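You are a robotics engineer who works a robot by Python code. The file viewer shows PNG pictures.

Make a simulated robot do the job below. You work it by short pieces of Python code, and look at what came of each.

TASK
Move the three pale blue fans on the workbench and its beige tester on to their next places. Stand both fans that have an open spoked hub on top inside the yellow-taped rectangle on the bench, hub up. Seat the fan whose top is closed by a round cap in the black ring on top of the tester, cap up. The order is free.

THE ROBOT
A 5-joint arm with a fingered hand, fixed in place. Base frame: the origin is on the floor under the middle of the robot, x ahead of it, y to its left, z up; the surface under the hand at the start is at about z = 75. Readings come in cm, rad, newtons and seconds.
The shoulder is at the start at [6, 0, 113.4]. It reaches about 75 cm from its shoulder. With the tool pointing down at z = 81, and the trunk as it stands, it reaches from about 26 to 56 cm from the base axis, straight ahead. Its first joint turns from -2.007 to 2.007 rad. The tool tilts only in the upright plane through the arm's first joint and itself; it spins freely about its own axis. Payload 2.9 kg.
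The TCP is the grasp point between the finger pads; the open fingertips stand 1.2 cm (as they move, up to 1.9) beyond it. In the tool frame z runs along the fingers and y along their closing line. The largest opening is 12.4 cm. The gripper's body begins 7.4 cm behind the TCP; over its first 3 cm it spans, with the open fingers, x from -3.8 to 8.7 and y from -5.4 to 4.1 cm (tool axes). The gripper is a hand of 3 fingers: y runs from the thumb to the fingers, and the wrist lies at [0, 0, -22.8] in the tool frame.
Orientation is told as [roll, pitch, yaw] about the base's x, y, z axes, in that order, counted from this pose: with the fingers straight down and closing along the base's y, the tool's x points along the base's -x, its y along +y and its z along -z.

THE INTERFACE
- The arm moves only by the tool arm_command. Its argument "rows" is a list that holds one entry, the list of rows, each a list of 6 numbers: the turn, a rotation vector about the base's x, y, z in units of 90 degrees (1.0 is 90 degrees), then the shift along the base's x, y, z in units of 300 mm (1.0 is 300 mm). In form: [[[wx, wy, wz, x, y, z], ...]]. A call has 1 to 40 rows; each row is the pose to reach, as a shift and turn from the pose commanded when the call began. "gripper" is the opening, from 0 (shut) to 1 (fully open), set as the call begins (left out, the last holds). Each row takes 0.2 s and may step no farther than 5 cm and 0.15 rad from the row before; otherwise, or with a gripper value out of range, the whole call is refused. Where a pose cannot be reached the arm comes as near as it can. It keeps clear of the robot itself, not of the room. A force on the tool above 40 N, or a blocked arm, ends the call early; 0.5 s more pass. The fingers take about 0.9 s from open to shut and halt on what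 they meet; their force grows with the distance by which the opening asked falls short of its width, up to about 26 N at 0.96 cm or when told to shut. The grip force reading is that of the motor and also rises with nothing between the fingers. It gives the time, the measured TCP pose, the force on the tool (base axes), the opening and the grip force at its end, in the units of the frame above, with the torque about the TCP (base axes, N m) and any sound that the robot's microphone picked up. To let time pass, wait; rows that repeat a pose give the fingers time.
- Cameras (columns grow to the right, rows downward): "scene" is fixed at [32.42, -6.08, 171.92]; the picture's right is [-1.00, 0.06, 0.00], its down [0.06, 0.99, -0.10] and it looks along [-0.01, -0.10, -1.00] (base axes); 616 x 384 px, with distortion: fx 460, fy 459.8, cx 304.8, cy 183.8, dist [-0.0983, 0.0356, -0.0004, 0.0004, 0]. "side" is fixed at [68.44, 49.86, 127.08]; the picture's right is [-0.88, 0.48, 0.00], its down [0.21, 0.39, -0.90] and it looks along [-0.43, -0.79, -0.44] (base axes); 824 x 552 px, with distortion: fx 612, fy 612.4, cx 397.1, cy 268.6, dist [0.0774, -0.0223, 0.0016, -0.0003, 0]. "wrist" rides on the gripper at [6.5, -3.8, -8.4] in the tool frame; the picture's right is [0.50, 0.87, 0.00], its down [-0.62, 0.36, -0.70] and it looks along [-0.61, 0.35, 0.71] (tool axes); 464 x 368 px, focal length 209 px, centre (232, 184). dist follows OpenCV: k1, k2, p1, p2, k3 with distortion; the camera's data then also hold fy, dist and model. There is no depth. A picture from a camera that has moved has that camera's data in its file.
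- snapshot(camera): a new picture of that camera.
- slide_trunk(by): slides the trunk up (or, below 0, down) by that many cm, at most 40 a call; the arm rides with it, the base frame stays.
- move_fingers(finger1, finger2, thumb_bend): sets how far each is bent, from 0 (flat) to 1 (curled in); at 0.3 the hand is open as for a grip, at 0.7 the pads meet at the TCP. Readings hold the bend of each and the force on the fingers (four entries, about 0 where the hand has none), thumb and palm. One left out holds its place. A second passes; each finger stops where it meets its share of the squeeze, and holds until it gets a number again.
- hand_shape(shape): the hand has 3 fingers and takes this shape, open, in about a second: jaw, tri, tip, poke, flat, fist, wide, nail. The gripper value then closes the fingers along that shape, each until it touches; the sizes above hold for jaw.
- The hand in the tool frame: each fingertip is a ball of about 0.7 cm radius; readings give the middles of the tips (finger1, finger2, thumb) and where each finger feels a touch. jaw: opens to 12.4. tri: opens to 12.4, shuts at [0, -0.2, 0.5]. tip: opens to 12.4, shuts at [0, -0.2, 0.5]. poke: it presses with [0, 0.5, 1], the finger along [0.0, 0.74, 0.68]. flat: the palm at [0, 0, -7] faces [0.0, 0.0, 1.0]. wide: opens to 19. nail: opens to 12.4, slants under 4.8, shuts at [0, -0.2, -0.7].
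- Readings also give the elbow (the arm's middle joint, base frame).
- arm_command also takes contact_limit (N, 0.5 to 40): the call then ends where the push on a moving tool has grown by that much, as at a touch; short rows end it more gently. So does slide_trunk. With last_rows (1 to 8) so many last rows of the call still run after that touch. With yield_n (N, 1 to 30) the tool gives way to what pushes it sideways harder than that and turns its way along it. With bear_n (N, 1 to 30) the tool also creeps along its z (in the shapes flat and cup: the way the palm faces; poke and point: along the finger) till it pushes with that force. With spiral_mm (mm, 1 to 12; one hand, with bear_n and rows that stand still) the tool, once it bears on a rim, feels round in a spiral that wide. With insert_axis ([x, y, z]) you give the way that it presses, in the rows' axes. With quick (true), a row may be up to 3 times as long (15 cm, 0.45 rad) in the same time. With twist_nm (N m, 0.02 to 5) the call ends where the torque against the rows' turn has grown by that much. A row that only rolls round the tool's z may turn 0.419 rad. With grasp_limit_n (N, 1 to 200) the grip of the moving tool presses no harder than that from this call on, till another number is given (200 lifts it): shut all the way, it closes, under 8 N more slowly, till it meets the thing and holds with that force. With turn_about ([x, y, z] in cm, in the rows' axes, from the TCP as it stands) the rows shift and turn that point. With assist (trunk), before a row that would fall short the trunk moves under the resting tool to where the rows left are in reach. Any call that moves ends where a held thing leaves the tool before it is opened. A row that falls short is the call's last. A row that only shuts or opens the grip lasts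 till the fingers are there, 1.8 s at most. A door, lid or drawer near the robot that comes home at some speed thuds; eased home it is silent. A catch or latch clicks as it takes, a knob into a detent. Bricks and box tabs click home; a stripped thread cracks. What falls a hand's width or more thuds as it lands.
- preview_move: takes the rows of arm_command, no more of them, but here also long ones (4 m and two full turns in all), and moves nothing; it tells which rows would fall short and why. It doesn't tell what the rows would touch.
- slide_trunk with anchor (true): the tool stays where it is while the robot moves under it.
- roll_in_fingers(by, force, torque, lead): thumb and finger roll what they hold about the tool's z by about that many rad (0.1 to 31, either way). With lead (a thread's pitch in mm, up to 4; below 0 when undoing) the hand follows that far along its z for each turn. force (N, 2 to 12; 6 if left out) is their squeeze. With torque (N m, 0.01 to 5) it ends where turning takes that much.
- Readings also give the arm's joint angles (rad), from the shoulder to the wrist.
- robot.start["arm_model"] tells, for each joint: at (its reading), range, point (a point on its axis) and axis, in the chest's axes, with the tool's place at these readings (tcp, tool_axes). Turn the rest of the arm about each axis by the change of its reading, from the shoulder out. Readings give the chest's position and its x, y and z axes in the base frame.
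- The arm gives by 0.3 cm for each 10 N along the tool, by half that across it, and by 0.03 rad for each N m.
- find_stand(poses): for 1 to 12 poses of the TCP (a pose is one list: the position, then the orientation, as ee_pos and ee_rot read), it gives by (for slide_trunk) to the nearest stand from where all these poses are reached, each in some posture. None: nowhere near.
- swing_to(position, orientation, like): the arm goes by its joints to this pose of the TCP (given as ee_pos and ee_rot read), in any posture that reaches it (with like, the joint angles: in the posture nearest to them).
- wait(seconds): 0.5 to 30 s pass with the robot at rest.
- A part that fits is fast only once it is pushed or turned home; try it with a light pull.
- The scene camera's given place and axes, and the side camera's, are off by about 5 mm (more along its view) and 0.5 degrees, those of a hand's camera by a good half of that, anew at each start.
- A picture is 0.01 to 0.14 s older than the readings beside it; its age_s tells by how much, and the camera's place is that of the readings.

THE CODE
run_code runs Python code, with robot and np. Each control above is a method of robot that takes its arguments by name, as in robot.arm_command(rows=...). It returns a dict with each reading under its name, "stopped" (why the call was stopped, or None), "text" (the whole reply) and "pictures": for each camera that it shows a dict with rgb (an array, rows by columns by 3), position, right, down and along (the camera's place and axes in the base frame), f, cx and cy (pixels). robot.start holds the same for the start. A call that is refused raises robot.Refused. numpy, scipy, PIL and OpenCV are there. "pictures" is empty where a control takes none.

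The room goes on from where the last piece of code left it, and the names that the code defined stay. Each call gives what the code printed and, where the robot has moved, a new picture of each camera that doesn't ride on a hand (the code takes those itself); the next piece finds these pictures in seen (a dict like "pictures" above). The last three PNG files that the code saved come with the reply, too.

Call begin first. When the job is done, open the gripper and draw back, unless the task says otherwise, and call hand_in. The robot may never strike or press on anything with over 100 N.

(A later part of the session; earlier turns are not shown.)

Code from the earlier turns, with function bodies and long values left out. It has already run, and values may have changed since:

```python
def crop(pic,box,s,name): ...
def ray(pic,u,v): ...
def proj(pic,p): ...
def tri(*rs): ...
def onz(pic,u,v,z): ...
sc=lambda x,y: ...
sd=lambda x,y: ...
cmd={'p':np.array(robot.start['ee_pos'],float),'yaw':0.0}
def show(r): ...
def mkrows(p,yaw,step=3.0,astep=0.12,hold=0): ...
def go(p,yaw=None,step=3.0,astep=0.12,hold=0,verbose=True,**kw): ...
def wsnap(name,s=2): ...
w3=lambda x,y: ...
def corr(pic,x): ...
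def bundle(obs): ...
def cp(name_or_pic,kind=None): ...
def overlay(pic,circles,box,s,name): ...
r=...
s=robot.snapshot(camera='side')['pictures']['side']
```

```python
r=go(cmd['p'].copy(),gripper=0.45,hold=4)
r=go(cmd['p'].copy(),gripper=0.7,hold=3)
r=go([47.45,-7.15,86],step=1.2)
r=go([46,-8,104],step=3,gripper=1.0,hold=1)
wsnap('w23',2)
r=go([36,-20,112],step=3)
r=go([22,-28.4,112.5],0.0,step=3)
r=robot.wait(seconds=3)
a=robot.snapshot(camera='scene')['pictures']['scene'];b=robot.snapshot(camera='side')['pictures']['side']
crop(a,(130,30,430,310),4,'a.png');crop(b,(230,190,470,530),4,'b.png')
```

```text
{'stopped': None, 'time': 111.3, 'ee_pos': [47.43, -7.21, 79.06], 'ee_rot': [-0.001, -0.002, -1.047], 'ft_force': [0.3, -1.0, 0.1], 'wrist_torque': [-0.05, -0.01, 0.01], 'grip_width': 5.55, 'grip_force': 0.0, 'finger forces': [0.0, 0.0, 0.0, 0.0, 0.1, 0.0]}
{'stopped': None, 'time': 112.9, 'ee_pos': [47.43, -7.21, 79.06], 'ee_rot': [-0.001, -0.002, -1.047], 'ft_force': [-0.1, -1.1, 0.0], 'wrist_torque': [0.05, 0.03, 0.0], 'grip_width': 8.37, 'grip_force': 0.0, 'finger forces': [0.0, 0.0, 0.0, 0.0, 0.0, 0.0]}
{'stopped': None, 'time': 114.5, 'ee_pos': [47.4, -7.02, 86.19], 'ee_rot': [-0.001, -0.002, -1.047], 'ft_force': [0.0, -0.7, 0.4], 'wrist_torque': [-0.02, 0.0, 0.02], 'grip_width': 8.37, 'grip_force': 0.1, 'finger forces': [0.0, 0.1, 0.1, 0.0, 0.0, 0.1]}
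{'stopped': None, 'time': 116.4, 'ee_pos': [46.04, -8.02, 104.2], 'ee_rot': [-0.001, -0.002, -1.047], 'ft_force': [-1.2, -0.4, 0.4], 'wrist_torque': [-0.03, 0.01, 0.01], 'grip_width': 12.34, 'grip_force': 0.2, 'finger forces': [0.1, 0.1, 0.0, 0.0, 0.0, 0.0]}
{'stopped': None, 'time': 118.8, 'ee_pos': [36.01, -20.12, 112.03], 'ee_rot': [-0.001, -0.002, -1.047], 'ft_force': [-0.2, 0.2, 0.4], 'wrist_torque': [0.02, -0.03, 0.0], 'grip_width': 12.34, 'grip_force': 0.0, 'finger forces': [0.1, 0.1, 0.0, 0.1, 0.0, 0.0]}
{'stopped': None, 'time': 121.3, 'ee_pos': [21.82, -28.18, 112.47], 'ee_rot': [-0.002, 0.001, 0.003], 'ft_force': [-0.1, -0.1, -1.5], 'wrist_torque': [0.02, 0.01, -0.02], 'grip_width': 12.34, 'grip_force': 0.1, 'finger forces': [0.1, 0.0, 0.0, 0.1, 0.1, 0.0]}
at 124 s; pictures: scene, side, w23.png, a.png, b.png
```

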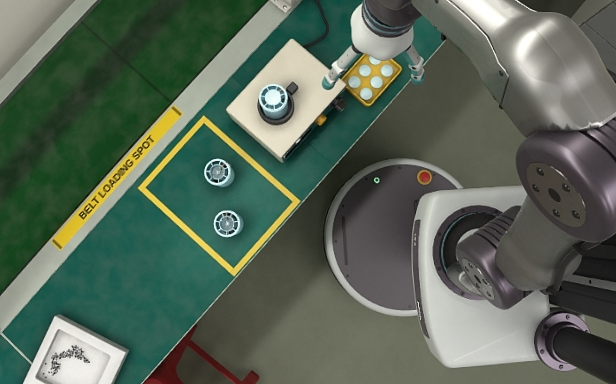

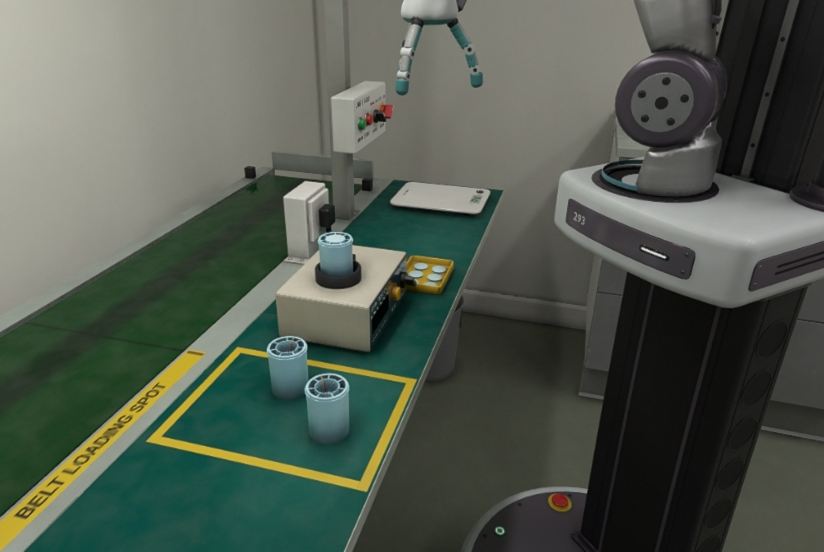

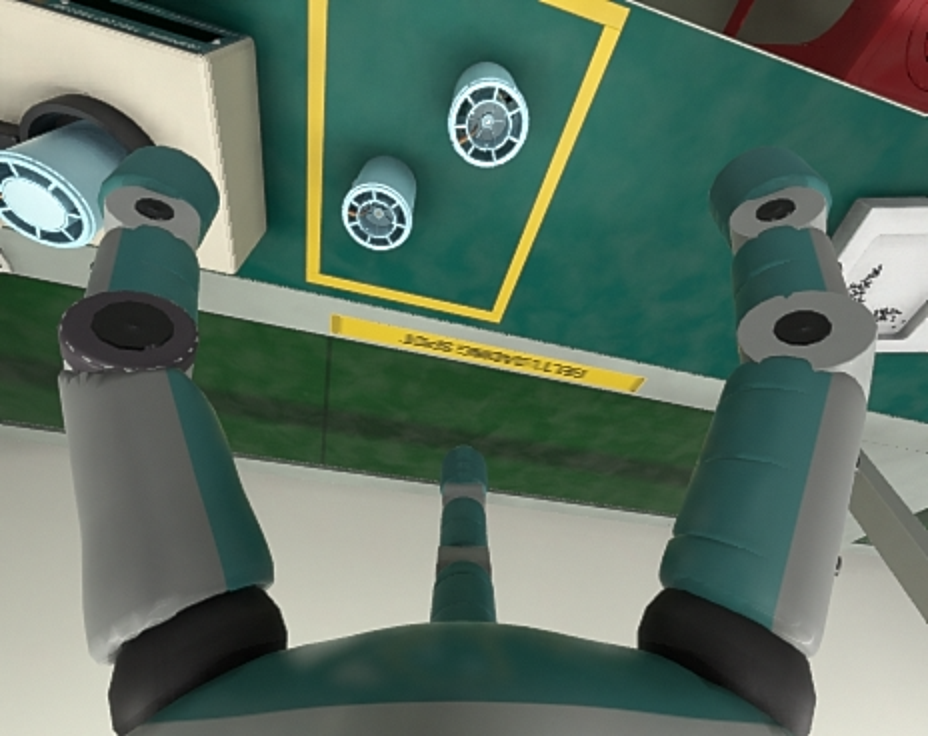

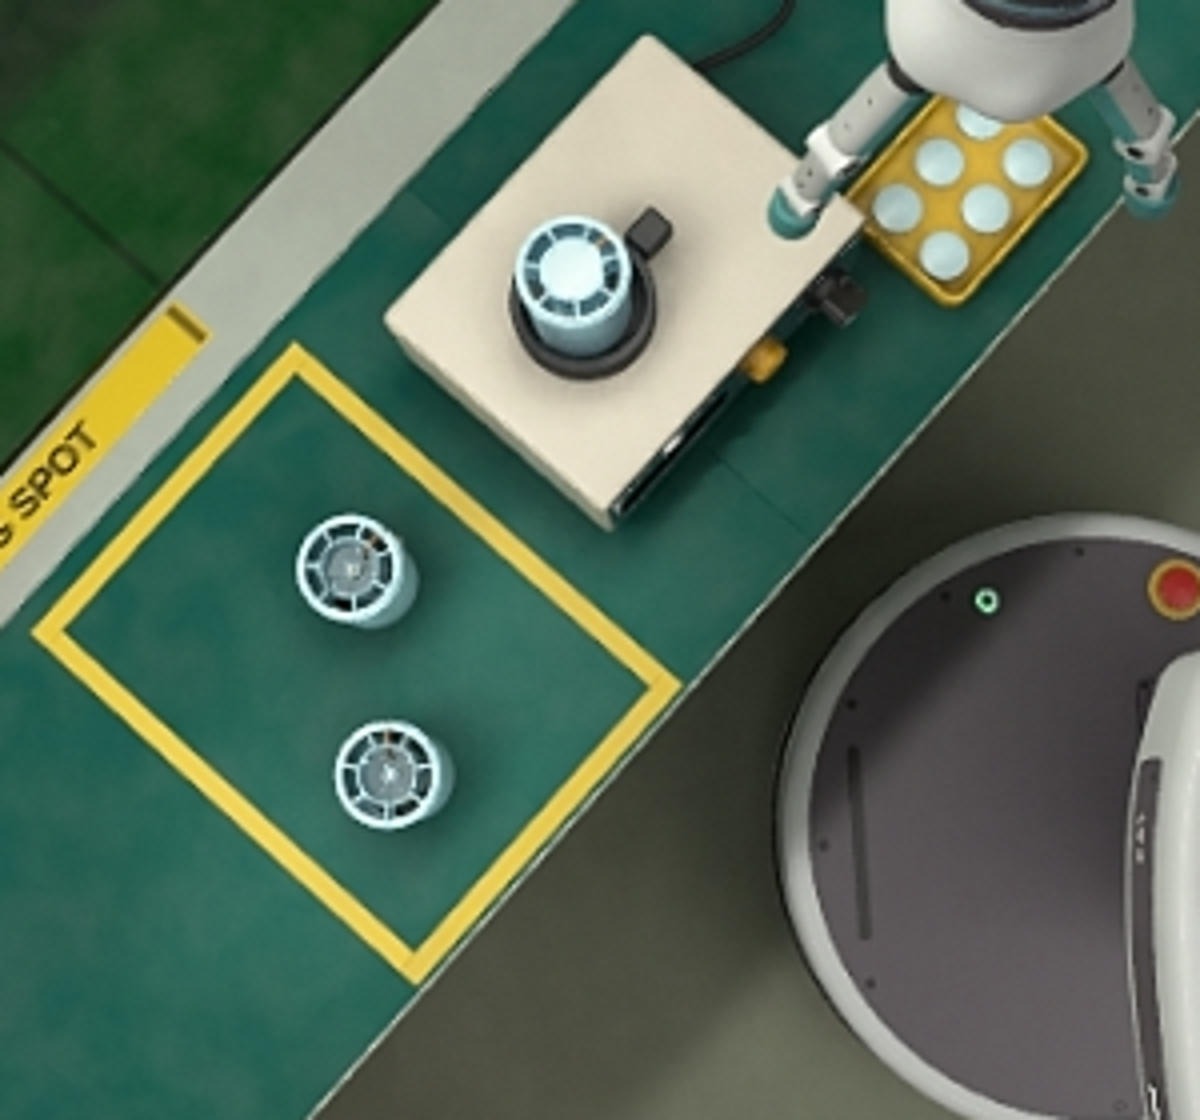

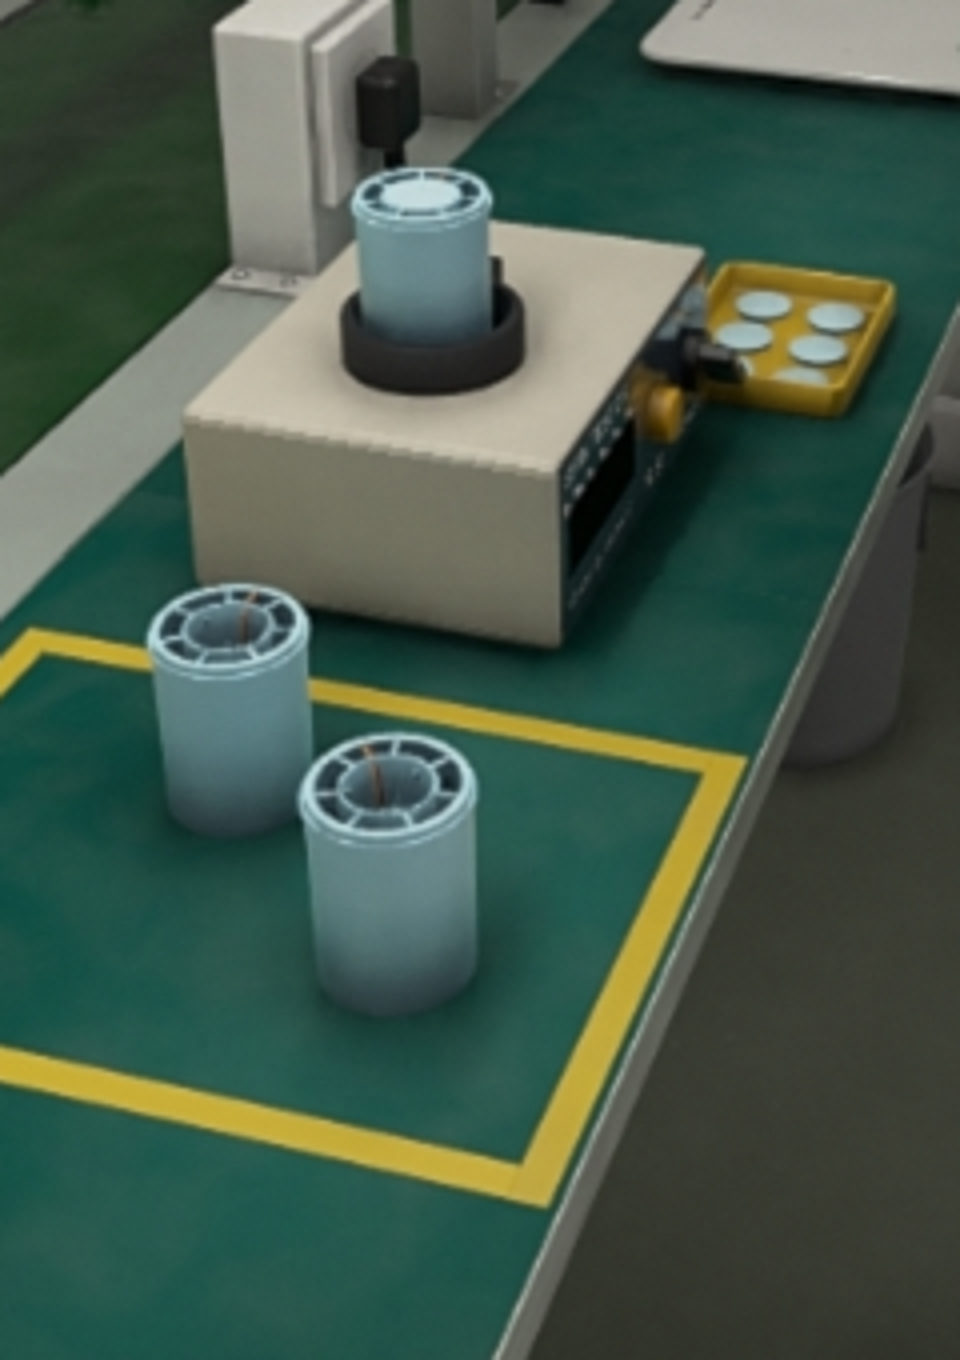

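Request:
hand_in()

```text
Handed in.
```

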